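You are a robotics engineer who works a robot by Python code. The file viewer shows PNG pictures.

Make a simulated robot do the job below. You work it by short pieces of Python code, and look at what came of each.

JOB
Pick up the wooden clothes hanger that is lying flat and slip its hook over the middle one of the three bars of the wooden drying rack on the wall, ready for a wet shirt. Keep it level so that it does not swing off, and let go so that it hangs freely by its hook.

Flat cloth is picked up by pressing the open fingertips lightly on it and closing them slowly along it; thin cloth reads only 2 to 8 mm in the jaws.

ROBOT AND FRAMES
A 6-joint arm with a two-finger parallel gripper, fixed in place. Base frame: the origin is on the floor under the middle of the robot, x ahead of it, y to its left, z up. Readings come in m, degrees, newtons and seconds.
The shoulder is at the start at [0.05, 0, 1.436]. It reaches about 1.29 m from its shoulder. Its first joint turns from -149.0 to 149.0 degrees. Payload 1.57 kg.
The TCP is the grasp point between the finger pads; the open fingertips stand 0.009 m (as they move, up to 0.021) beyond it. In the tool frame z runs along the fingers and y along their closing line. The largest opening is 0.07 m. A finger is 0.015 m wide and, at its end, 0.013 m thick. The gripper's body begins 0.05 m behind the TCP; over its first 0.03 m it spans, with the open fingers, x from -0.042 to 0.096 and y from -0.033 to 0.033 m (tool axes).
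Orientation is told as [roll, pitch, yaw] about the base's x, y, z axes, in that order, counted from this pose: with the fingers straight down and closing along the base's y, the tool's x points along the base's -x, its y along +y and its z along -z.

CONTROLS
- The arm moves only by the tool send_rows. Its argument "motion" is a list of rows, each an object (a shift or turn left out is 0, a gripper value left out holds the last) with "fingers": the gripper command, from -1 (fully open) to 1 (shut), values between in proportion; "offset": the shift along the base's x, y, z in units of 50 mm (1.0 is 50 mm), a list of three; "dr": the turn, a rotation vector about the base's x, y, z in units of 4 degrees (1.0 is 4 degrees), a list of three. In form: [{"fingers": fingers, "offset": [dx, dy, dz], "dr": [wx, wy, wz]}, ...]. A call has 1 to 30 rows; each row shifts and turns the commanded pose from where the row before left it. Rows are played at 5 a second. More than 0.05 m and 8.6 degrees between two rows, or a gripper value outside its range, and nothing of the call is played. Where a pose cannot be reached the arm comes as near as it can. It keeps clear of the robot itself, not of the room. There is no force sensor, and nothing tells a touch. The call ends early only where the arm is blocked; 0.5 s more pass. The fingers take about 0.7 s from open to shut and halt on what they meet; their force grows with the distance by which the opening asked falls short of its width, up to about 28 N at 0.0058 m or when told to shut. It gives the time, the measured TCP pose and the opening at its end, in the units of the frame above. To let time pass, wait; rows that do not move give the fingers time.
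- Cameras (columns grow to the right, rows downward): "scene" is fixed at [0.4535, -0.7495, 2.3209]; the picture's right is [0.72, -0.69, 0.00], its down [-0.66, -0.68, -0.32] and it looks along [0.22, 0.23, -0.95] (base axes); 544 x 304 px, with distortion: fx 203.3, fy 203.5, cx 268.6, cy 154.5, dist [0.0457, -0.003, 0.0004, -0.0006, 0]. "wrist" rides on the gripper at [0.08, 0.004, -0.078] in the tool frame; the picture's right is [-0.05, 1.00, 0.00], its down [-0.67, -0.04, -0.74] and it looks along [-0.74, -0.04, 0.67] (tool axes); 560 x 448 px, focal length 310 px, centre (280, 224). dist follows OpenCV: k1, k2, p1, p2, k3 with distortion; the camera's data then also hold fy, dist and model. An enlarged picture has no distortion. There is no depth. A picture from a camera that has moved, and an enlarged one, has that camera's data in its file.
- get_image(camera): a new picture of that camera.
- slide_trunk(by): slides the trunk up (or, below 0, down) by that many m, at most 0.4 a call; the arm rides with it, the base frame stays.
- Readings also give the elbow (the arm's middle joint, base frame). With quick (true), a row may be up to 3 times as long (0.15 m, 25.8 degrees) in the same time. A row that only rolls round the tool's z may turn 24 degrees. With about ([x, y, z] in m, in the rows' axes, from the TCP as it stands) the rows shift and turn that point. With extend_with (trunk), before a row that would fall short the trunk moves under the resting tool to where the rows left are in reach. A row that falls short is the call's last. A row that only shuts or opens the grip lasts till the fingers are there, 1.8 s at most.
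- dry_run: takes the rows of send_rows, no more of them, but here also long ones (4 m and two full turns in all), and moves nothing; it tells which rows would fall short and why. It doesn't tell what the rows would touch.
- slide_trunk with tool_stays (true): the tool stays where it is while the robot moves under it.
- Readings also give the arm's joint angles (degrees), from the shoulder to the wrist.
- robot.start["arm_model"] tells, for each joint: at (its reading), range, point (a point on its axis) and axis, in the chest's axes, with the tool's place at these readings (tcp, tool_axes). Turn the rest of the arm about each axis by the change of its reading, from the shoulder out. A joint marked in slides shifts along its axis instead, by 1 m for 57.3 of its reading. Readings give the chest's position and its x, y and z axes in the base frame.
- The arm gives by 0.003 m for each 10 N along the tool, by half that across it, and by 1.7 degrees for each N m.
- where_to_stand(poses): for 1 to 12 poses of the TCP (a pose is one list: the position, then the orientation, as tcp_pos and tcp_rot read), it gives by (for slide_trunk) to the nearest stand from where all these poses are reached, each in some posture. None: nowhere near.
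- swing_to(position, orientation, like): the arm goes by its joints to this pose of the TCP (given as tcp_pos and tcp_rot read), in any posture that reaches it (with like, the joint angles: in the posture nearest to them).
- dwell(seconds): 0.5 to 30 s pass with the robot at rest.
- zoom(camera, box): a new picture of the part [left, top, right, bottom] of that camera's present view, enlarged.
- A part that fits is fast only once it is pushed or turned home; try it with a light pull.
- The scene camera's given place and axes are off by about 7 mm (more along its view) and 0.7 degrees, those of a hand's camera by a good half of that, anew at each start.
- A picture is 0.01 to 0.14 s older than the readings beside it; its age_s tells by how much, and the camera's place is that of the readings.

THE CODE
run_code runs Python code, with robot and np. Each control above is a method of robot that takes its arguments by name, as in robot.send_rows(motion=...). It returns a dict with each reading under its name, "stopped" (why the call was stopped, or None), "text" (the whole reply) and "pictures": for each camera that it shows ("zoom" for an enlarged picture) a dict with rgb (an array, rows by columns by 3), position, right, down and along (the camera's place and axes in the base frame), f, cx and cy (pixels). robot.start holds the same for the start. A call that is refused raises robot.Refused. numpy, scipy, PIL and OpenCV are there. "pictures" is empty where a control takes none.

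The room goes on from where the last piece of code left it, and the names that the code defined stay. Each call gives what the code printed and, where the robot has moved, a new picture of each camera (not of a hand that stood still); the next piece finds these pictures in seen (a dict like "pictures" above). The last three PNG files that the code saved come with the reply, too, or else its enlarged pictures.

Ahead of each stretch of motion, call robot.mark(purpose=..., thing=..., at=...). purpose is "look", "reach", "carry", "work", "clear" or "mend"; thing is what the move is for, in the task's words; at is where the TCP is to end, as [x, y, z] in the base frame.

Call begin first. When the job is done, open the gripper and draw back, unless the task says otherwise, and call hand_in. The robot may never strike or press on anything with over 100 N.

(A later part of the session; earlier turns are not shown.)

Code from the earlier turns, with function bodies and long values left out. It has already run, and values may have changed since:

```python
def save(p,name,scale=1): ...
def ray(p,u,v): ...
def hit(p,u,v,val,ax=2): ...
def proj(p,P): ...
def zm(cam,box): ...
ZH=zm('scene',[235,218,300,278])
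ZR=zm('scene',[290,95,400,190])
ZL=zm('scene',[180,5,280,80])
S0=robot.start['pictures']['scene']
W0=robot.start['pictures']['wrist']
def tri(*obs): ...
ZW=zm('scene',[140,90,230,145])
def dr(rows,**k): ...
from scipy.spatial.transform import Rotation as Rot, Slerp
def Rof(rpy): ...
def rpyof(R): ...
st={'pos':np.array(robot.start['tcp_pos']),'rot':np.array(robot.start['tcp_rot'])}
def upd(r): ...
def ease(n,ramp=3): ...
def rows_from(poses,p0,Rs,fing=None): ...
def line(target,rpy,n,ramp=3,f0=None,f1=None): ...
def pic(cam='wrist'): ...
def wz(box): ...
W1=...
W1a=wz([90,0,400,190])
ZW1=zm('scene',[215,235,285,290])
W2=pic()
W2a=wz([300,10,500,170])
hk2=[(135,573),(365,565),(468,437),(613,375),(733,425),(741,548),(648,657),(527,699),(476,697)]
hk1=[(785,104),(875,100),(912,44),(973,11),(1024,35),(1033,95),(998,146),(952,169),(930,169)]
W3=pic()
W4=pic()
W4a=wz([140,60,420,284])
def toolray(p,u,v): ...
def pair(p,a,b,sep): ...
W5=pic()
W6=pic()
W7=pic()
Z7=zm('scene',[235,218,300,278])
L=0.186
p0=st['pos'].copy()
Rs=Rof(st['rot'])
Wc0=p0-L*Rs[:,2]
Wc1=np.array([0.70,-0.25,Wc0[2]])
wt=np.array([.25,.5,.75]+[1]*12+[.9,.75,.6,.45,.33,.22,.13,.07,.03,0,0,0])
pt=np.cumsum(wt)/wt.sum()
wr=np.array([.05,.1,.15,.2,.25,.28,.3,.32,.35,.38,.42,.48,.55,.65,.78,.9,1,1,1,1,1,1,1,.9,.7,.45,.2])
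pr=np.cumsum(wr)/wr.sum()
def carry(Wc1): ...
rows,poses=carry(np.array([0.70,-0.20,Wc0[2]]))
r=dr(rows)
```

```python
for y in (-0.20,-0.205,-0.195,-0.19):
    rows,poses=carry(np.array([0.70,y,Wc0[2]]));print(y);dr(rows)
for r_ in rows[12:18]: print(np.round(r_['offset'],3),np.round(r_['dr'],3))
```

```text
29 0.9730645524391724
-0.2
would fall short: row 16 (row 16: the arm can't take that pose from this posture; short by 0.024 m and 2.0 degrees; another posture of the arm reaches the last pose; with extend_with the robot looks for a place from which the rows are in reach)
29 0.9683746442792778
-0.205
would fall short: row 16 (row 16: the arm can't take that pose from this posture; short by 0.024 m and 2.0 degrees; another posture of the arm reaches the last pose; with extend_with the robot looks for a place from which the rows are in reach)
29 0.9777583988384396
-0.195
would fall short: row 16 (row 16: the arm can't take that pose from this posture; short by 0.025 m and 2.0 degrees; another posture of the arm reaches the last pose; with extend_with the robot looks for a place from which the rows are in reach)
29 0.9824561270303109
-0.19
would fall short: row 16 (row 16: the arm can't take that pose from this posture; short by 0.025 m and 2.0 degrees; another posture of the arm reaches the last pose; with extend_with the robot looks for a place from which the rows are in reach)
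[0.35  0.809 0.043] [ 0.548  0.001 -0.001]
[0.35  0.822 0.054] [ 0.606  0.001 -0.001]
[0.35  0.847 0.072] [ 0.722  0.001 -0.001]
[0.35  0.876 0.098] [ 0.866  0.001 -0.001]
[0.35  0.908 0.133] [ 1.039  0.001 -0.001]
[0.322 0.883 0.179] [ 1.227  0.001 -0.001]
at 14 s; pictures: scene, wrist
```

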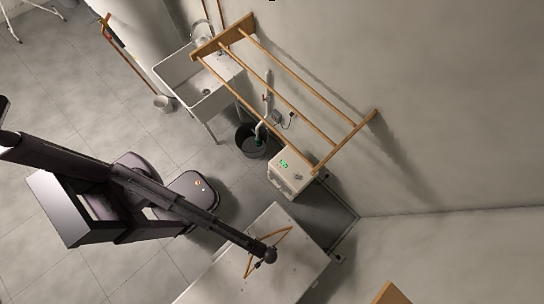

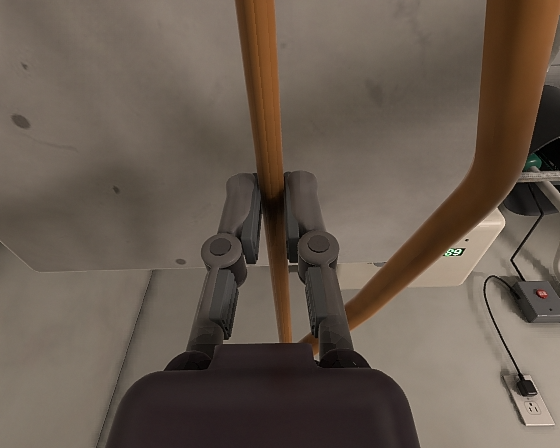

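```python
def carry2(Wc1,wt,wr):
    pt=np.cumsum(wt)/np.sum(wt);pr=np.cumsum(wr)/np.sum(wr);poses=[]
    for a,b in zip(pt,pr):
        Wc=Wc0+(Wc1-Wc0)*a;rpy=st['rot']+(np.array([90,0,0])-st['rot'])*b;R=Rof(rpy)
        poses.append((Wc+L*R[:,2],R))
    rows=rows_from(poses,p0,Rs)
    print(len(rows),max(np.linalg.norm(r['offset']) for r in rows))
    return rows,poses
C={}
C['a']=([.28,.55,.8]+[1]*12+[.96,.9,.8,.68,.55,.43,.32,.22,.14,.08,.03,0,0],[.05,.1,.15,.2,.22,.24,.26,.28,.3,.32,.35,.38,.42,.5,.6,.72,.85,1,1,1,1,1,1,1,.9,.7,.45,.2])
C['b']=([.25,.5,.75]+[1]*14+[.92,.8,.68,.55,.43,.32,.22,.14,.08,.03,0,0,0],[.05,.1,.15,.2,.22,.24,.26,.28,.3,.32,.34,.36,.38,.4,.45,.52,.6,.72,.85,1,1,1,1,1,1,1,.9,.7,.45,.2])
C['c']=([.25,.5,.75]+[1]*14+[.92,.85,.75,.65,.52,.4,.3,.2,.12,.06,.02,0,0],[.05,.1,.15,.2,.22,.24,.26,.28,.3,.32,.34,.36,.38,.4,.45,.52,.6,.72,.85,1,1,1,1,1,1,1,.9,.7,.45,.2])
for k,(wt,wr) in C.items():
    print(k);rows,poses=carry2(np.array([0.70,-0.20,Wc0[2]]),wt,wr);dr(rows)
```

```text
a
28 0.9863071033189148
would fall short: row 16 (row 16: the arm can't take that pose from this posture; short by 0.026 m and 2.0 degrees; another posture of the arm reaches the last pose; with extend_with the robot looks for a place from which the rows are in reach)
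b
30 0.931413518928017
would fall short: row 16 (row 16: the arm can't take that pose from this posture; short by 0.012 m and 1.0 degrees; another posture of the arm reaches the last pose; with extend_with the robot looks for a place from which the rows are in reach)
c
30 0.9087377886093642
would fall short: row 16 (row 16: the arm can't take that pose from this posture; short by 0.012 m and 1.0 degrees; another posture of the arm reaches the last pose; with extend_with the robot looks for a place from which the rows are in reach)
at 14 s; pictures: scene, wrist
```

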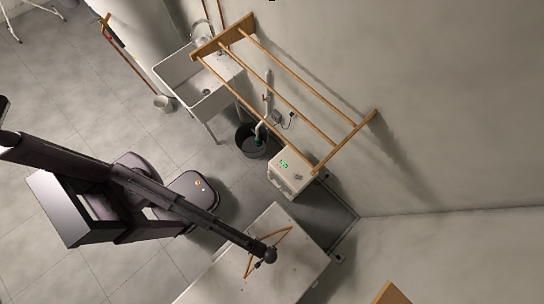

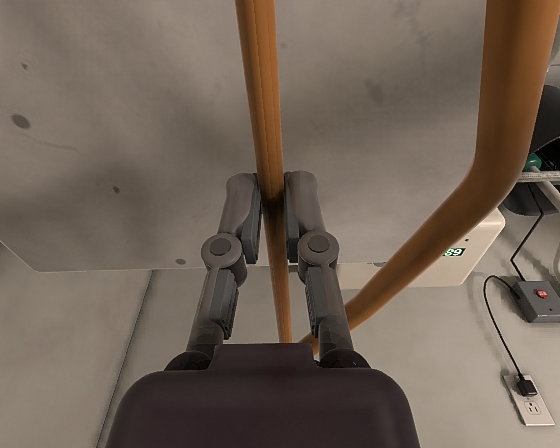

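```python
def carry3(Wxy,wt,wr,rpy0,L=0.186):
    rpy0=np.array(rpy0,float);Rs=Rof(rpy0);p0=st['pos'];Wc0=p0-L*Rs[:,2];Wc1=np.array([*Wxy,Wc0[2]])
    pt=np.cumsum(wt)/np.sum(wt);pr=np.cumsum(wr)/np.sum(wr);poses=[]
    for a,b in zip(pt,pr):
        Wc=Wc0+(Wc1-Wc0)*a;R=Rof(rpy0+(np.array([90,0,0])-rpy0)*b)
        poses.append((Wc+L*R[:,2],R))
    return rows_from(poses,p0,Rs),poses
for r0 in (0.3,0.15,0.0,-0.15,0.5):
    print(r0);rows,poses=carry3((0.70,-0.20),*C['a'],[r0,0,0]);dr(rows)
```

```text
0.3
would fall short: row 16 (row 16: the arm can't take that pose from this posture; short by 0.026 m and 2.0 degrees; another posture of the arm reaches the last pose; with extend_with the robot looks for a place from which the rows are in reach)
0.15
would fall short: row 16 (row 16: the arm can't take that pose from this posture; short by 0.026 m and 2.0 degrees; another posture of the arm reaches the last pose; with extend_with the robot looks for a place from which the rows are in reach)
0.0
would fall short: row 16 (row 16: the arm can't take that pose from this posture; short by 0.013 m and 1.0 degrees; another posture of the arm reaches the last pose; with extend_with the robot looks for a place from which the rows are in reach)
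-0.15
every row is in reach
0.5
would fall short: row 16, 23 (row 16: the arm can't take that pose from this posture; short by 0.038 m and 3.0 degrees; another posture of the arm reaches the last pose; with extend_with the robot looks for a place from which the rows are in reach)
at 14 s; pictures: scene, wrist
```

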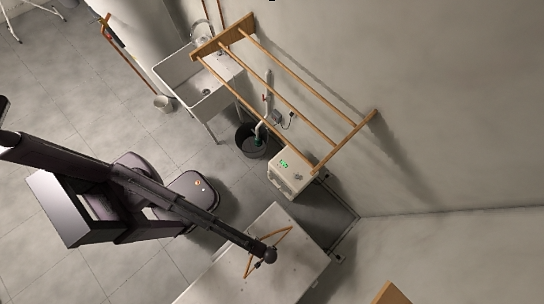

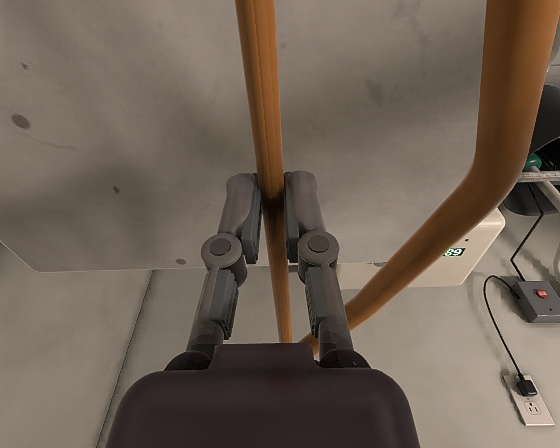

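```python
def ok(rows):
    t=robot.dry_run(motion=rows)['text'];return 'ok' if 'every row' in t else t[17:34]
for Lx in (0.184,0.185,0.186,0.187):
    print(Lx,[(r0,ok(carry3((0.70,-0.20),*C['a'],[r0,0,0],Lx)[0])) for r0 in (0.3,0.0,-0.15,-0.3,-0.5,-0.8)])
```

```text
0.184 [(0.3, ' row 16 (row 16: '), (0.0, 'ok'), (-0.15, 'ok'), (-0.3, 'ok'), (-0.5, ' row 27 (row 27: '), (-0.8, ' row 24 (row 24: ')]
0.185 [(0.3, ' row 16 (row 16: '), (0.0, ' row 16 (row 16: '), (-0.15, 'ok'), (-0.3, 'ok'), (-0.5, 'ok'), (-0.8, 'ok')]
0.186 [(0.3, ' row 16 (row 16: '), (0.0, ' row 16 (row 16: '), (-0.15, 'ok'), (-0.3, 'ok'), (-0.5, 'ok'), (-0.8, 'ok')]
0.187 [(0.3, ' row 16, 24 (row '), (0.0, ' row 16 (row 16: '), (-0.15, 'ok'), (-0.3, 'ok'), (-0.5, 'ok'), (-0.8, 'ok')]
at 14 s; pictures: scene, wrist
```

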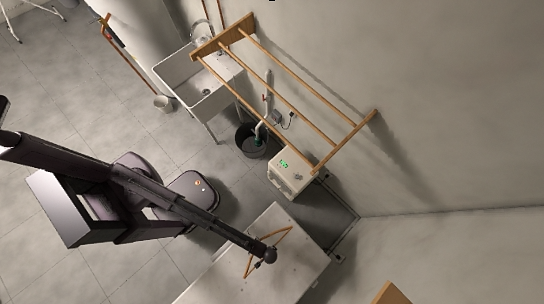

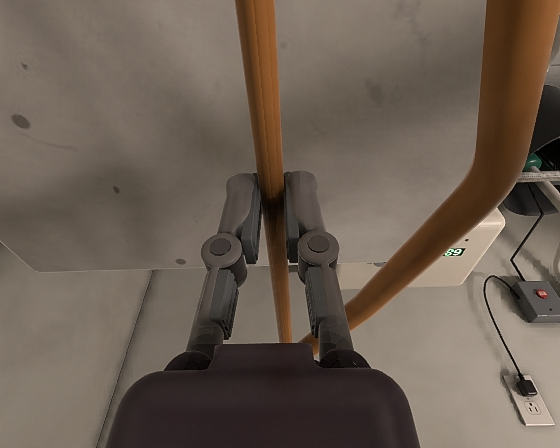

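```python
rows,poses=carry3((0.70,-0.20),*C['a'],[-0.3,0,0],0.186)
if ok(rows)=='ok':
    robot.mark(purpose='carry',thing='wooden clothes hanger',at=poses[-1][0].tolist())
    upd(robot.send_rows(motion=rows))
    W8=pic(); save(W8,'w8.png',2)
    Z8=zm('scene',[165,20,295,130]); save(Z8,'z8.png',2)
```

```text
time: 17.3
tcp_pos: [0.5722, -0.3754, 1.0042]
tcp_rot: [20.3, 0.0, 0.0]
opening: 0.01
joint angles: [40.0, 0.0, 5.8, 5.8, 15.8, -103.0, -38.2]
elbow: [0.4966, -0.3761, 1.177]
out of reach, approached as far as the arm can: row 14 (row 14: the arm can't take that pose from this posture; short by 0.036 m and 2.0 degrees)
joints allow a turn about the tool's z of: [210.0, -130.0]
trunk travel left (down, up): [-0.673, 0.297]
chest position: [-0.0002, -0.0006, 1.1782]
chest axes: [[1.0, 0.0, 0.0001], [0.0, 1.0, 0.0001], [-0.0001, -0.0001, 1.0]]
at 17 s; pictures: scene, wrist, w8.png, z8.png
```

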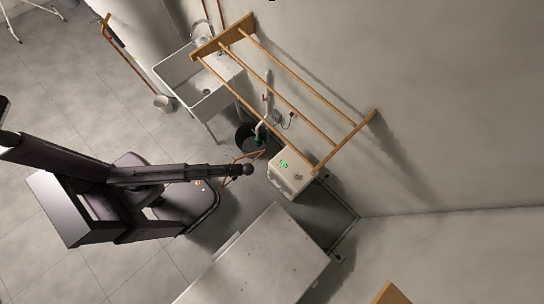

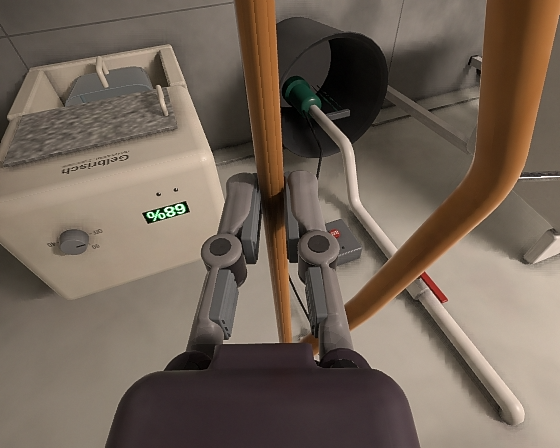

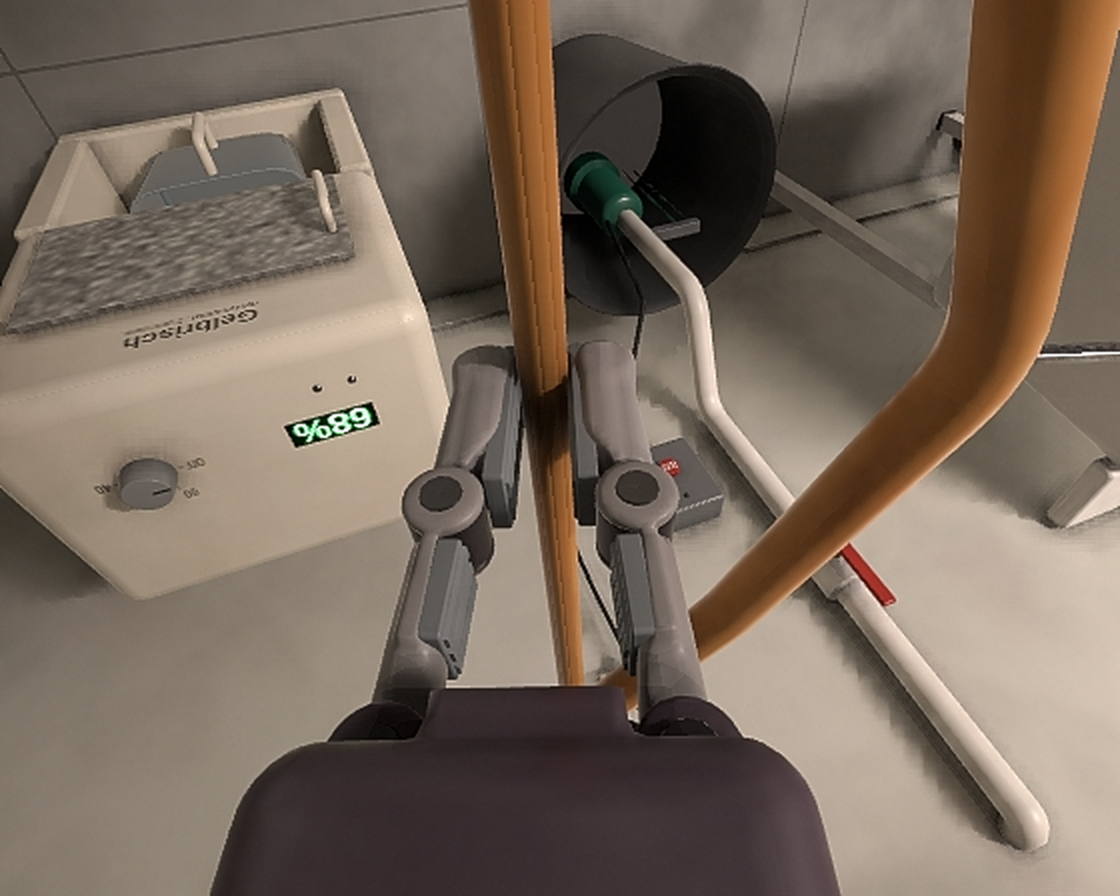

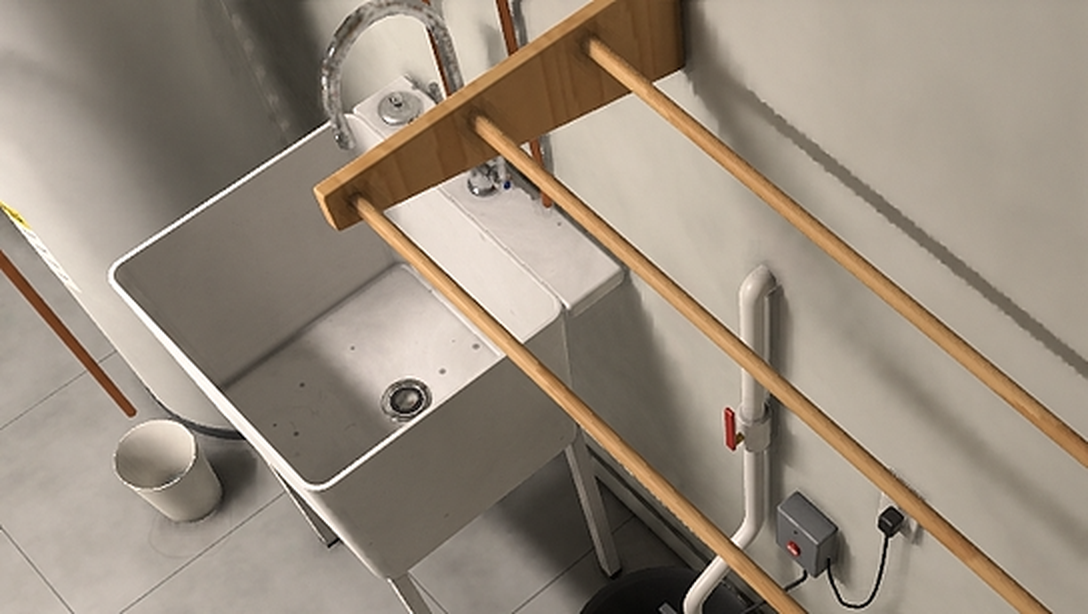

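```python
def carry4(Wxy,wt,wr,rpy0,dz=0,L=0.186):
    rpy0=np.array(rpy0,float);Rs=Rof(rpy0);p0=st['pos'];Wc0=p0-L*Rs[:,2];Wc1=np.array([*Wxy,Wc0[2]])
    pt=np.cumsum(wt)/np.sum(wt);pr=np.cumsum(wr)/np.sum(wr);poses=[]
    for a,b in zip(pt,pr):
        Wc=Wc0+(Wc1-Wc0)*a+[0,0,dz];R=Rof(rpy0+(np.array([90,0,0])-rpy0)*b)
        poses.append((Wc+L*R[:,2],R))
    return rows_from(poses,p0,Rs),poses
wt=[.35,.7,1,1,1,.95,.85,.72,.58,.45,.32,.2,.1,.04,0,0]
wr=[.15,.3,.45,.6,.75,.9,1,1,1,1,1,1,.9,.7,.45,.2]
rows,poses=carry4((0.70,-0.20),wt,wr,st['rot'])
print(max(np.linalg.norm(r['offset']) for r in rows))
for P,R in poses:
    Wc=P-0.186*R[:,2];d=Wc[:2]-[0.05,0];d/=np.linalg.norm(d);print(P,round(np.degrees(np.arccos(d@R[:2,2])),1))
for dz in np.arange(-0.005,0.0051,0.001):
    print(round(dz,4),ok(carry4((0.70,-0.20),wt,wr,st['rot'],dz)[0]))
```

```text
0.9133247839749137
[ 0.5776 -0.3624  1.0053] 103.2
[ 0.5884 -0.3366  1.0075] 103.7
[ 0.6039 -0.2994  1.0112] 104.3
[ 0.6194 -0.2598  1.0167] 105.0
[ 0.6349 -0.2181  1.0245] 105.7
[ 0.6496 -0.1762  1.0352] 106.3
[ 0.6627 -0.1369  1.0487] 106.8
[ 0.6739 -0.1029  1.0636] 106.9
[ 0.6828 -0.0747  1.0798] 107.0
[ 0.6898 -0.052   1.0972] 106.9
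[ 0.6947 -0.035   1.1154] 106.9
[ 0.6978 -0.0234  1.1344] 107.0
[ 0.6994 -0.0171  1.1519] 107.0
[ 0.7    -0.0144  1.1658] 107.1
[ 0.7    -0.014   1.1747] 107.1
[ 0.7    -0.014   1.1786] 107.1
-0.005  row 1, 13 (row 1
-0.004  row 1, 14 (row 1
-0.003 ok
-0.002 ok
-0.001 ok
0.0  row 13 (row 13: 
0.001  row 2, 13 (row 2
0.002  row 1, 14 (row 1
0.003  row 1, 14 (row 1
0.004  row 1, 13 (row 1
0.005  row 1, 13 (row 1
at 17 s; pictures: scene, wrist
```

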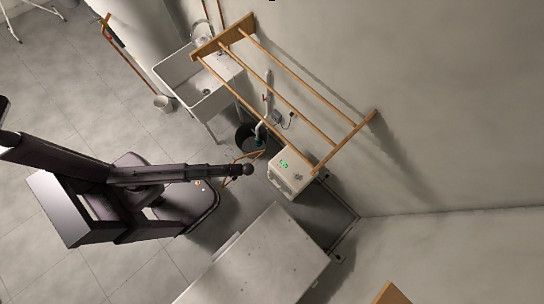

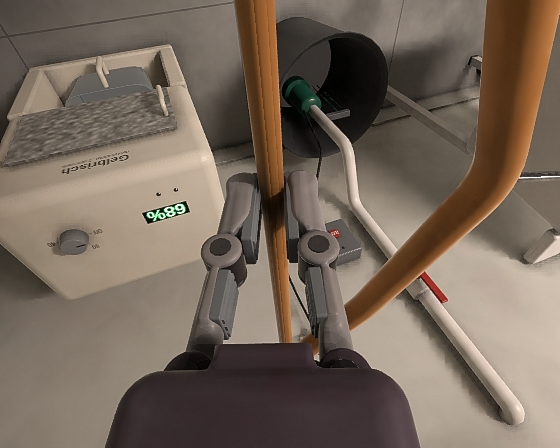

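```python
rows,poses=carry4((0.70,-0.20),wt,wr,st['rot'],-0.002)
robot.mark(purpose='carry',thing='wooden clothes hanger',at=poses[-1][0].tolist())
upd(robot.send_rows(motion=rows))
W9=pic(); save(W9,'w9.png',2)
Z9=zm('scene',[165,20,295,140]); save(Z9,'z9.png',2)
```

```text
time: 21.0
tcp_pos: [0.7012, -0.013, 1.1782]
tcp_rot: [89.9, 0.1, 0.3]
opening: 0.01
joint angles: [17.0, 0.0, 5.8, 5.8, 89.9, -107.4, 0.1]
elbow: [0.6059, -0.1704, 1.1787]
joints allow a turn about the tool's z of: [170.0, -170.0]
trunk travel left (down, up): [-0.673, 0.297]
chest position: [-0.0001, 0.0004, 1.1777]
chest axes: [[1.0, 0.0, -0.0001], [0.0, 1.0, 0.0], [0.0001, 0.0, 1.0]]
at 21 s; pictures: scene, wrist, w9.png, z9.png
```

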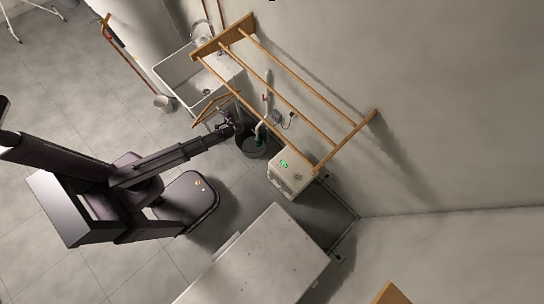

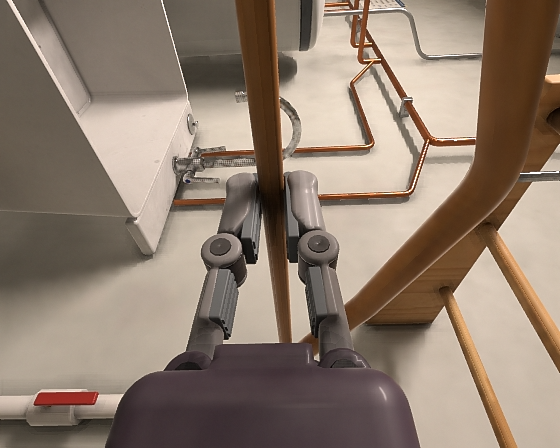

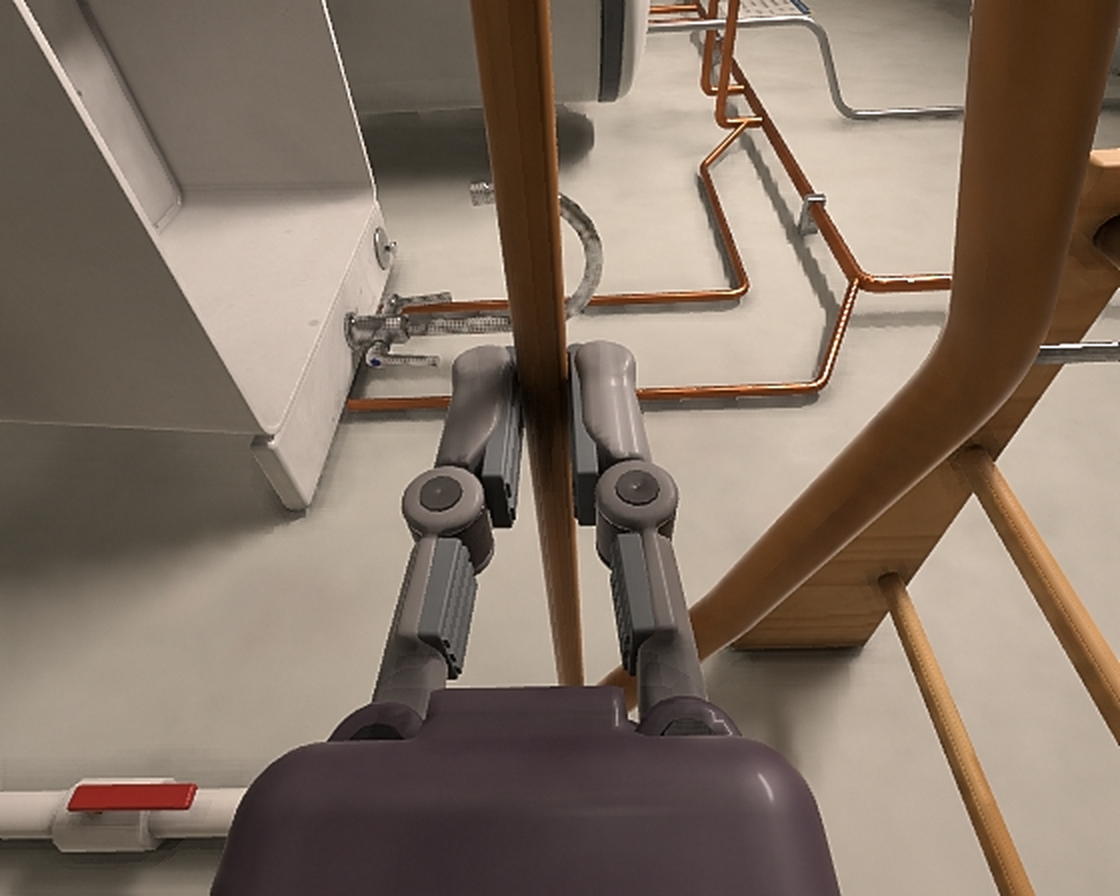

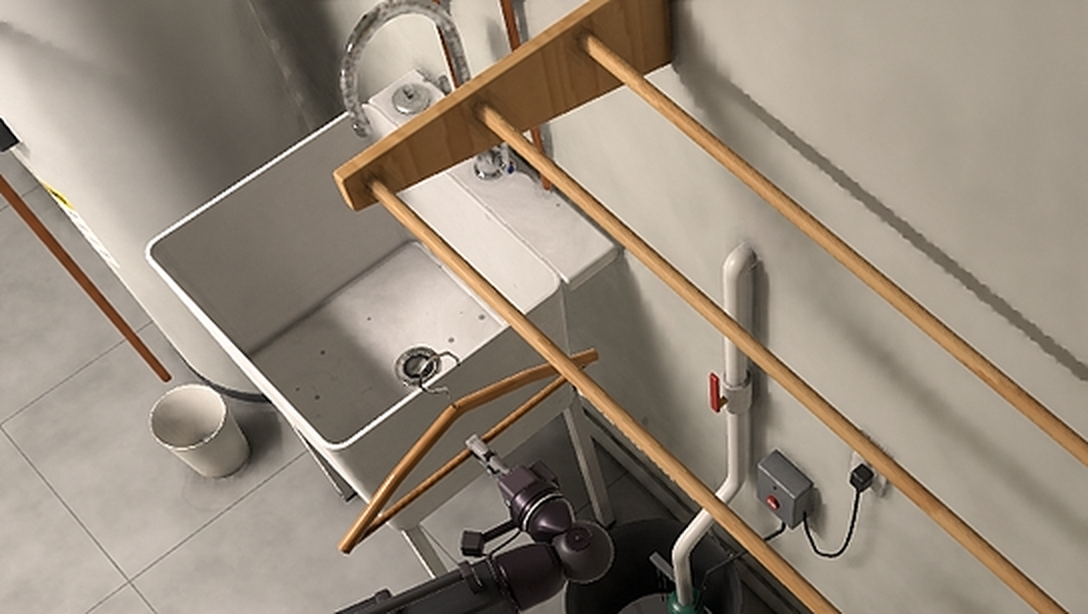

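```python
W9a=wz([360,180,560,448]); save(W9a,'w9a.png',2)
Z9a=zm('scene',[186,82,250,140]); save(Z9a,'z9a.png',2)
Z9b=zm('scene',[206,88,228,108]); save(Z9b,'z9b.png',2)
for z in (Z9a,Z9b,W9a): print(z['f'],z['cx'],z['cy'])
```

```text
1083.1 539.3 383.7
3154.9 1066.7 1023.9
518.4 91.9 73.6
at 21 s; pictures: w9a.png, z9a.png, z9b.png
```

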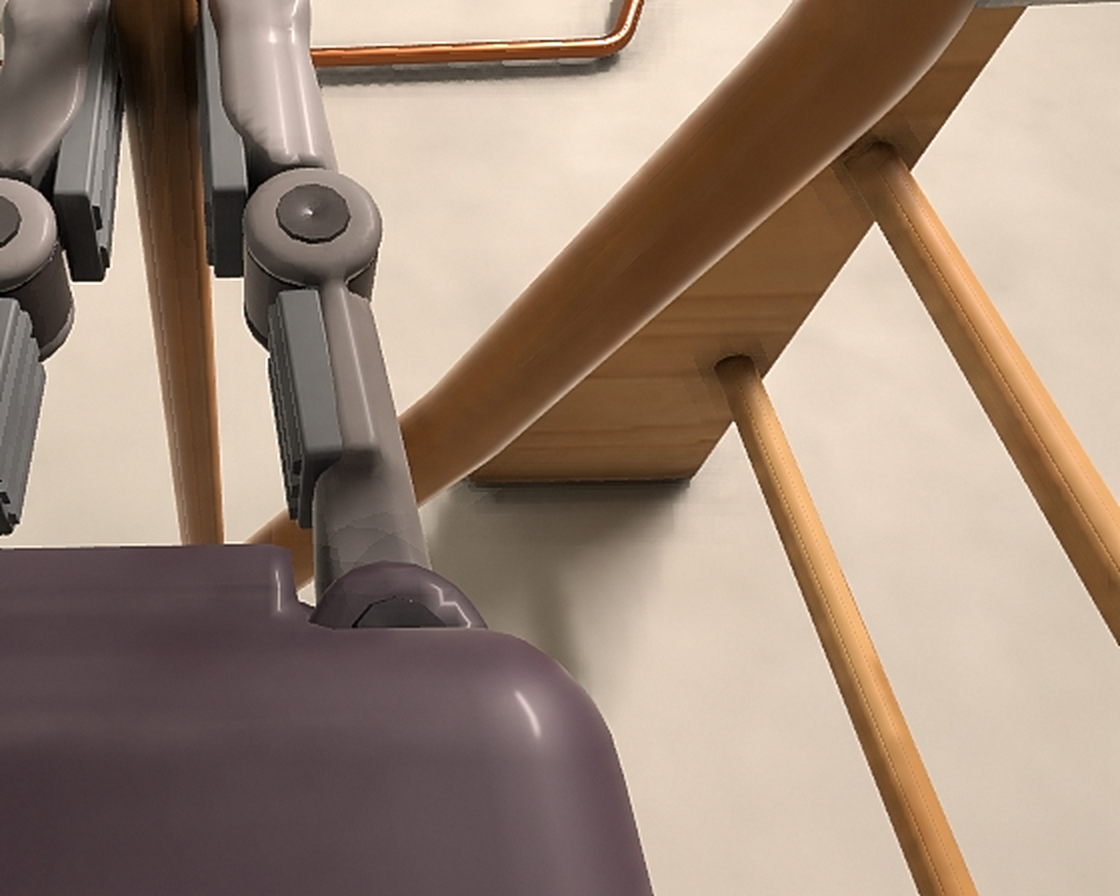

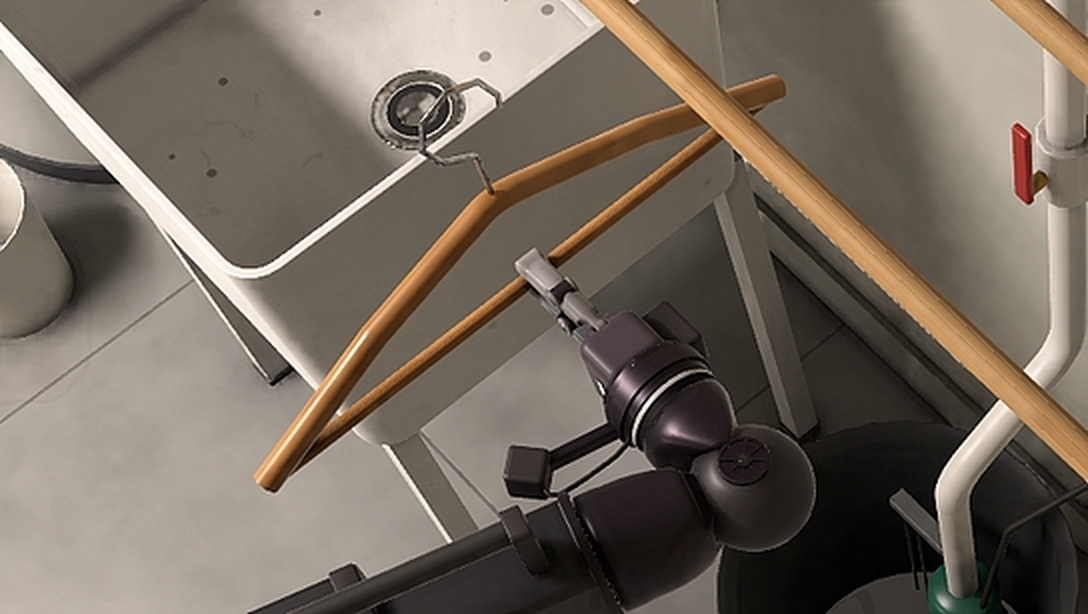

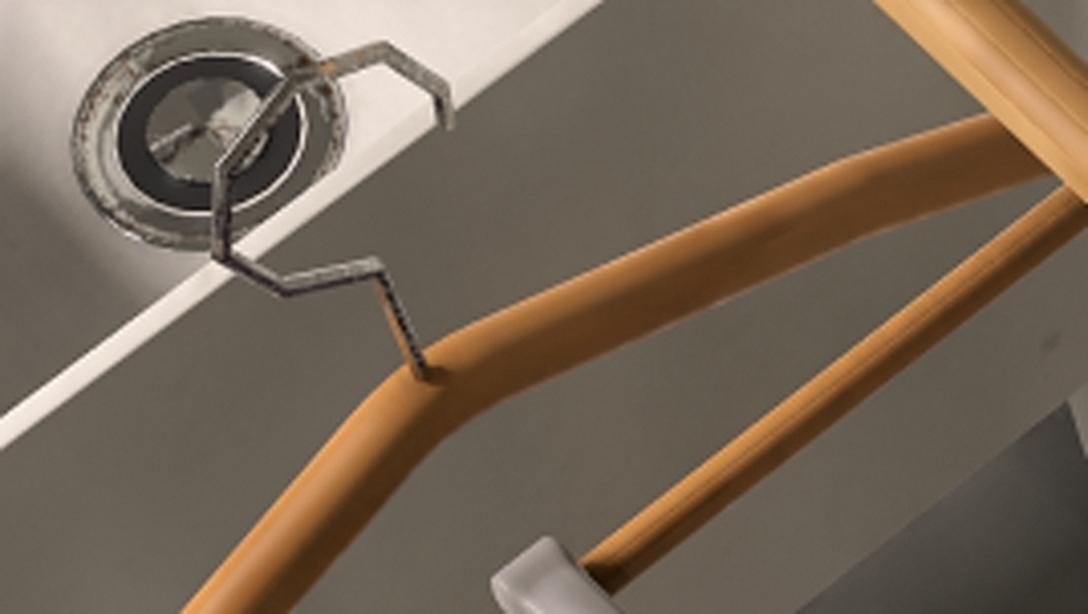

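```python
from scipy.optimize import least_squares
for p,t,r_ in [(Z7,W7['tcp'],W7['rot']),(Z9a,W9['tcp'],W9['rot']),(Z9b,W9['tcp'],W9['rot']),(ZW1,W1['tcp'],W1['rot']),(ZW,W0['tcp'],W0['rot'])]:
    p['tcp']=t;p['rot']=r_
def isw(p): return np.linalg.norm(p['position']-S0['position'])>0.01
def key(p): return tuple(p['tcp']) if 'tcp' in p else None
PTS={ # fixed world points, 2x pixel coordinates
's1':[(ZH,773,23),(W1,544,328),(W2,542,519),(W3,620,466),(W4,634,637)],
's2':[(ZH,954,210),(W1,377,337),(W7,361,523),(W6,308,732)],
's3':[(ZH,857,385),(W1,306,223),(W2,205,413),(W3,256,332),(W4,158,517),(W6,107,619),(W7,232,379)],
's4':[(ZH,826,530),(W1,213,132),(W2,51,312),(W3,87,199),(W7,41,242)],
's5':[(ZH,747,540),(W1,230,70),(W2,57,236),(W3,101,94),(W7,49,132)],
's6':[(ZH,458,307),(W2,540,117),(W4,785,23),(W5,855,110)],
'red':[(ZR,93,152),(W0,589,379),(W1,957,480),(W2,1017,585),(W3,1070,566),(W7,1084,587),(W8,669,467)],
'dial':[(ZR,240,526),(W0,153,258),(W8,148,486)],
'd1':[(ZR,114,450),(W0,293,213),(W1,811,371),(W2,861,487),(W3,920,456),(W8,351,379)],
'd2':[(ZR,129,466),(W0,269,213),(W1,791,372),(W2,836,488),(W3,894,457),(W8,317,388)],
'e_mid':[(ZL,447,298),(W9a,872,160)],
'e_back':[(ZL,614,184),(W9a,734,366)],
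}
HOOK_REST=[[(W1a,*a),(W2a,*b)] for a,b in zip(hk1,hk2)]
HOOK_REST[1]+=[(W3,908,67),(W4,1098,231)]
HOOK_HAND=[[(Z9b,425,375)],[(Z9b,376,266),(Z7,414,174)],[(Z9b,286,289),(Z7,378,181)],[(Z9b,222,255),(Z7,347,165)],[(Z9b,220,165),(Z7,336,133)],[(Z9b,292,78),(Z7,349,101)],[(Z9b,386,50),(Z7,381,88)],[(Z9b,440,90),(Z7,411,100)],[(Z9b,448,126),(Z7,418,114)]]
BALL=[(ZW,711,205),(ZW1,553,335),(Z7,573,388),(Z9a,753,488)]
def edges(p,a,b,half,n=14):
    # sub-pixel edges of an orange bar near the segment a-b (2x coords)
    from scipy.ndimage import map_coordinates,gaussian_filter
    im=p['rgb'].astype(float);s=gaussian_filter((im[...,0]-im[...,2])/(im.sum(2)+30),0.7)
    a=np.array(a)/2;b=np.array(b)/2;d=(b-a)/np.linalg.norm(b-a);nn=np.array([-d[1],d[0]]);out=[]
    for t in np.linspace(0,1,n):
        c=a+(b-a)*t;q=np.arange(-half/2,half/2,0.1);xy=c+q[:,None]*nn
        v=map_coordinates(s,[xy[:,1]-0.5,xy[:,0]-0.5],order=1,mode='nearest');m=len(q)//2
        core=np.median(v[m-15:m+15]);e=[]
        for sg in (-1,1):
            bg=np.median(v[:15] if sg<0 else v[-15:]);th=(core+bg)/2;i=m
            while 0<i<len(q)-1 and v[i]>th:i+=sg
            e.append(xy[i]*2)
        out.append((p,e[0],e[1]))
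    return out
BARS={'front':edges(Z9,(410,220),(815,600),25)+edges(ZR,(100,218),(320,440),28),
      'mid':edges(Z9,(520,143),(1040,598),22)+edges(ZR,(130,15),(470,312),28)+edges(W9a,(915,240),(1090,540),55),
      'back':edges(Z9,(690,125),(1060,430),22)+edges(ZR,(400,22),(595,183),28)+edges(W9a,(765,440),(935,880),42)}
def BA(verbose=True):
    names=list(PTS);keys=sorted({key(o[0]) for v in list(PTS.values())+HOOK_REST+HOOK_HAND+[BALL]+list(BARS.values()) for o in v if key(o[0])})
    P0=[tri(*[(p,u/2,v/2) for p,u,v in PTS[k]])[0] for k in names]
    H0=[hit(W2a,u/2,v/2,0.86) for u,v in hk2]
    x0=np.concatenate([np.zeros(12),np.zeros(6*len(keys)),np.ravel(P0),np.ravel(H0),np.zeros(6),[.775,1.41,.925,1.41,1.075,1.41,0,0,0.009]])
    def unpack(x):
        i=12;D=x[i:i+6*len(keys)].reshape(-1,6);i+=D.size;P=x[i:i+3*len(names)].reshape(-1,3);i+=P.size;H=x[i:i+27].reshape(-1,3);i+=27
        return x[:12],D,P,H,x[i:i+6],x[i+6:]
    def model(x):
        c,D,P,H,g,B=unpack(x)
        Rsn=Rot.from_rotvec(c[:3]).as_matrix();Rw=Rot.from_rotvec(c[6:9]).as_matrix()
        TP={k:(np.array(k)+D[i,:3],Rot.from_rotvec(D[i,3:]).as_matrix()) for i,k in enumerate(keys)}
        cache={}
        def tool(p):
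            t,dR=TP.get(key(p),(p['tcp'],np.eye(3)));return t,dR@Rof(p['rot'])
        def cam(p):
            if id(p) in cache: return cache[id(p)]
            q=dict(p)
            if isw(p):
                Rn=Rof(p['rot']);t,R=tool(p);M=R@Rw@Rn.T
                q['position']=t+R@(Rn.T@(p['position']-p['tcp'])+c[9:12])
            else: M=Rsn;q['position']=p['position']+c[3:6]
            for a in ('right','down','along'):q[a]=M@p[a]
            cache[id(p)]=q;return q
        Ht=((H-W6['tcp'])@Rof(W6['rot']))@Rot.from_rotvec(g[3:]).as_matrix().T+g[:3]
        return tool,cam,Ht
    def res(x,show=False):
        c,D,P,H,g,B=unpack(x);tool,cam,Ht=model(x);out={}
        def e(p,X,u,v,s=1.5): return (proj(cam(p),X)[0]*2-[u,v])/(s*max(1,(p['f']/(310 if isw(p) else 1000))**.7))
        out['prior']=np.r_[c[:3]/np.radians(.6),c[3:6]/.007,c[6:9]/np.radians(.4),c[9:12]/.004,(D[:,:3]/.0007).ravel(),(D[:,3:]/np.radians(.08)).ravel(),(g[:3]-[0,-.002,0])/.0015,g[3:]/np.radians(.4),B[6:8]/.005]
        for k,X in zip(names,P): out[k]=np.concatenate([e(p,X,u,v,3 if k[:2]=='e_' else 1.5) for p,u,v in PTS[k]])
        out['hrest']=np.concatenate([e(p,X,u,v) for X,o in zip(H,HOOK_REST) for p,u,v in o]+[(H[:,2]-H[:,2].mean())/.0005])
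        out['hhand']=np.concatenate([e(p,tool(p)[0]+tool(p)[1]@X,u,v) for X,o in zip(Ht,HOOK_HAND) for p,u,v in o])
        out['ball']=np.concatenate([e(p,tool(p)[0]-.186*tool(p)[1][:,2],u,v,2) for p,u,v in BALL])
        t,R=tool(W4a)
        out['fing']=np.concatenate([(e(W4a,t+R@[.0073,-.0208,.0175],310,481,5)),e(W4a,t+R@[.0073,.0208,.0175],746,463,5),e(W4a,t+R@[-.0073,-.0208,.0165],335,597,5),e(W4a,t+R@[-.0073,.0208,.0165],737,580,5)])
        db=np.array([B[6],1,B[7]]);db/=np.linalg.norm(db)
        for j,k in enumerate(BARS):
            X=np.array([B[2*j],0,B[2*j+1]]);l=[]
            for p,a,b in BARS[k]:
                ds=[]
                for q in (a,b):
                    o,d=ray(cam(p),q[0]/2,q[1]/2);nn=np.cross(d,db);ds.append((X-o)@nn/np.linalg.norm(nn))
                l+=[(ds[0]+ds[1])/2/.0012,(abs(ds[0]-ds[1])/2-B[8])/.0012]
            out[k]=np.array(l)
        if show:
            for k,v in out.items():print(k,round(float(np.sqrt(np.mean(v**2))),2),round(float(abs(v).max()),1),end='; ')
            print()
        return np.concatenate(list(out.values()))
    s=least_squares(res,x0,loss='soft_l1',f_scale=1.5,x_scale=0.003,max_nfev=25)
    res(s.x,True);c,D,P,H,g,B=unpack(s.x);tool,cam,Ht=model(s.x)
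    cov=np.linalg.inv(s.jac.T@s.jac);sd=np.sqrt(np.diag(cov))
    print('scene',np.degrees(c[:3]),c[3:6],'wrist',np.degrees(c[6:9]),c[9:12]);print('g',g)
    print('bars',B,'sd',sd[-9:]);print('hook in tool\n',Ht);print(dict(zip(names,P)))
    return dict(tool=tool,cam=cam,Ht=Ht,B=B,H=H)
import time;t0=time.time();FIT=BA();print(time.time()-t0)
```

```text
prior 0.43 1.3; s1 0.29 0.7; s2 0.24 0.5; s3 0.26 0.6; s4 0.21 0.4; s5 0.29 0.5; s6 0.36 0.8; red 0.19 0.4; dial 0.26 0.4; d1 0.27 0.5; d2 0.34 0.6; e_mid 0.6 1.0; e_back 0.63 0.9; hrest 0.57 1.6; hhand 0.61 1.4; ball 0.49 0.9; fing 0.18 0.3; front 0.66 3.6; mid 0.96 5.1; back 0.17 0.4; 
scene [ 0.3111 -0.2735  0.2364] [-0.0043  0.0059  0.0069] wrist [-0.1164  0.2154 -0.2773] [0.0031 0.0024 0.0026]
g [ 0.0002 -0.0036  0.0006  0.0055 -0.001  -0.0059]
bars [ 0.7468  1.4922  0.9201  1.4276  1.0703  1.4277 -0.0005 -0.0002  0.0089] sd [0.0096 0.0268 0.0012 0.0011 0.0015 0.0012 0.002  0.0031 0.0001]
hook in tool
 [[ 0.0048  0.0908  0.0143]
 [ 0.0047  0.1254  0.0147]
 [ 0.0229  0.1368  0.0148]
 [ 0.031   0.1556  0.0151]
 [ 0.0233  0.1746  0.0154]
 [ 0.0045  0.1818  0.0155]
 [-0.0134  0.173   0.0155]
 [-0.0204  0.1557  0.0152]
 [-0.0191  0.147   0.0147]]
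{'s1': array([ 0.5742, -0.8201,  0.8488]), 's2': array([ 0.5765, -0.9797,  0.849 ]), 's3': array([ 0.4588, -1.0069,  0.8491]), 's4': array([ 0.3867, -1.0495,  0.8494]), 's5': array([ 0.3476, -1.0199,  0.8496]), 's6': array([ 0.3084, -0.8026,  0.8483]), 'red': array([ 1.148 , -0.0879,  0.5992]), 'dial': array([ 0.8915, -0.6284,  0.6315]), 'd1': array([ 0.847 , -0.4385,  0.6189]), 'd2': array([ 0.8471, -0.4684,  0.6183]), 'e_mid': array([0.9203, 0.1688, 1.4274]), 'e_back': array([1.0716, 0.1695, 1.4273])}
73.38642239570618
at 21 s; pictures: none, as the robot has not moved
```

```python
cam=FIT['cam']
print('front bar end predicted in W9',proj(cam(W9),[0.770,0.169,1.4276])*2,'in ZL',proj(cam(ZL),[0.770,0.169,1.4276])*2)
print('front end tri',tri((cam(ZL),268/2,417/2),(cam(W9),1116/2,245/2)))
def path(keys_,dz=0,L=0.186):
    # keys_: list of (wrist x, wrist y, rpy); the wrist keeps its height
    Rs=Rof(st['rot']);p0=st['pos'];z=(p0-L*Rs[:,2])[2]+dz;poses=[]
    for x,y,rpy in keys_:
        R=Rof(rpy);poses.append((np.array([x,y,z])+L*R[:,2],R))
    return rows_from(poses,p0,Rs),poses
def wc(): return st['pos']-0.186*Rof(st['rot'])[:,2]
w=wc();print(w)
s=ease(8,2);tg=np.array([95.9,0,0])
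K=[(w[0]+(0.869-w[0])*t,w[1]+(-0.22-w[1])*t,st['rot']+(tg-st['rot'])*t) for t in s]
for dz in np.arange(-0.004,0.0041,0.001): print(round(dz,4),ok(path(K,dz)[0]))
```

```text
front bar end predicted in W9 [[1118.6954  234.7093]] in ZL [[267.115  417.4925]]
front end tri (array([0.7722, 0.1678, 1.4278]), [0.0018979662051780211, 0.001897966205177969])
[ 0.7022 -0.199   1.1785]
-0.004  row 5 (row 5: th
-0.003 ok
-0.002 ok
-0.001 ok
0.0 ok
0.001 ok
0.002  row 1 (row 1: th
0.003  row 1 (row 1: th
0.004  row 1 (row 1: th
at 21 s; pictures: scene, wrist
```

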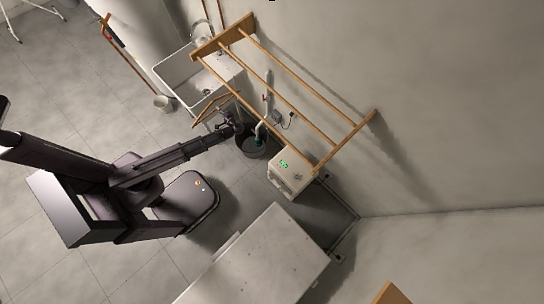

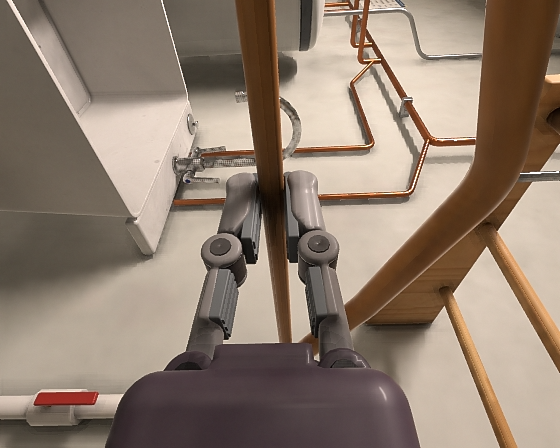

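```python
rows,poses=path(K,-0.001)
robot.mark(purpose='carry',thing='wooden clothes hanger',at=(poses[-1][0]+[0,0,0.101]).tolist())
r=upd(robot.send_rows(motion=rows))
W10=pic()
if abs(st['pos'][0]-0.869)<0.005:
    by=1.2796-wc()[2];print('by',by)
    upd(robot.slide_trunk(by=float(by)))
    W11=pic(); save(W11,'w11.png',2)
    Z11=zm('scene',[205,55,275,115]); Z11['tcp']=st['pos'].copy();Z11['rot']=st['rot'].copy(); save(Z11,'z11.png',2)
    c=proj(cam(S0),st['pos']+[0.02,0,0.13])[0];print(c)
    Z11b=zm('scene',[int(c[0])-12,int(c[1])-10,int(c[0])+12,int(c[1])+10]); Z11b['tcp']=st['pos'].copy();Z11b['rot']=st['rot'].copy(); save(Z11b,'z11b.png',2)
    print(wc())
```

```text
time: 23.0
tcp_pos: [0.8677, -0.0354, 1.1971]
tcp_rot: [95.9, 0.2, -0.1]
opening: 0.01
joint angles: [15.1, 0.0, 10.5, 10.5, 96.0, -105.0, 1.7]
elbow: [0.7687, -0.1935, 1.1772]
joints allow a turn about the tool's z of: [170.0, -170.0]
trunk travel left (down, up): [-0.673, 0.297]
chest position: [-0.0003, 0.0004, 1.1777]
chest axes: [[1.0, 0.0, 0.0001], [0.0, 1.0, 0.0], [-0.0001, 0.0, 1.0]]
by 0.10161929536042802
time: 24.7
tcp_pos: [0.87, -0.0353, 1.2988]
tcp_rot: [96.0, 0.4, 0.0]
opening: 0.01
joint angles: [15.1, 0.0, 10.5, 10.5, 96.2, -104.9, 1.7]
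elbow: [0.769, -0.1932, 1.2794]
trunk travel left (down, up): [-0.775, 0.195]
chest position: [0.0007, 0.0007, 1.2806]
chest axes: [[1.0, 0.0, -0.0002], [0.0, 1.0, 0.0], [0.0002, 0.0, 1.0]]
[237.618   66.2192]
[ 0.8699 -0.2203  1.2794]
at 25 s; pictures: scene, wrist, w11.png, z11.png, z11b.png
```

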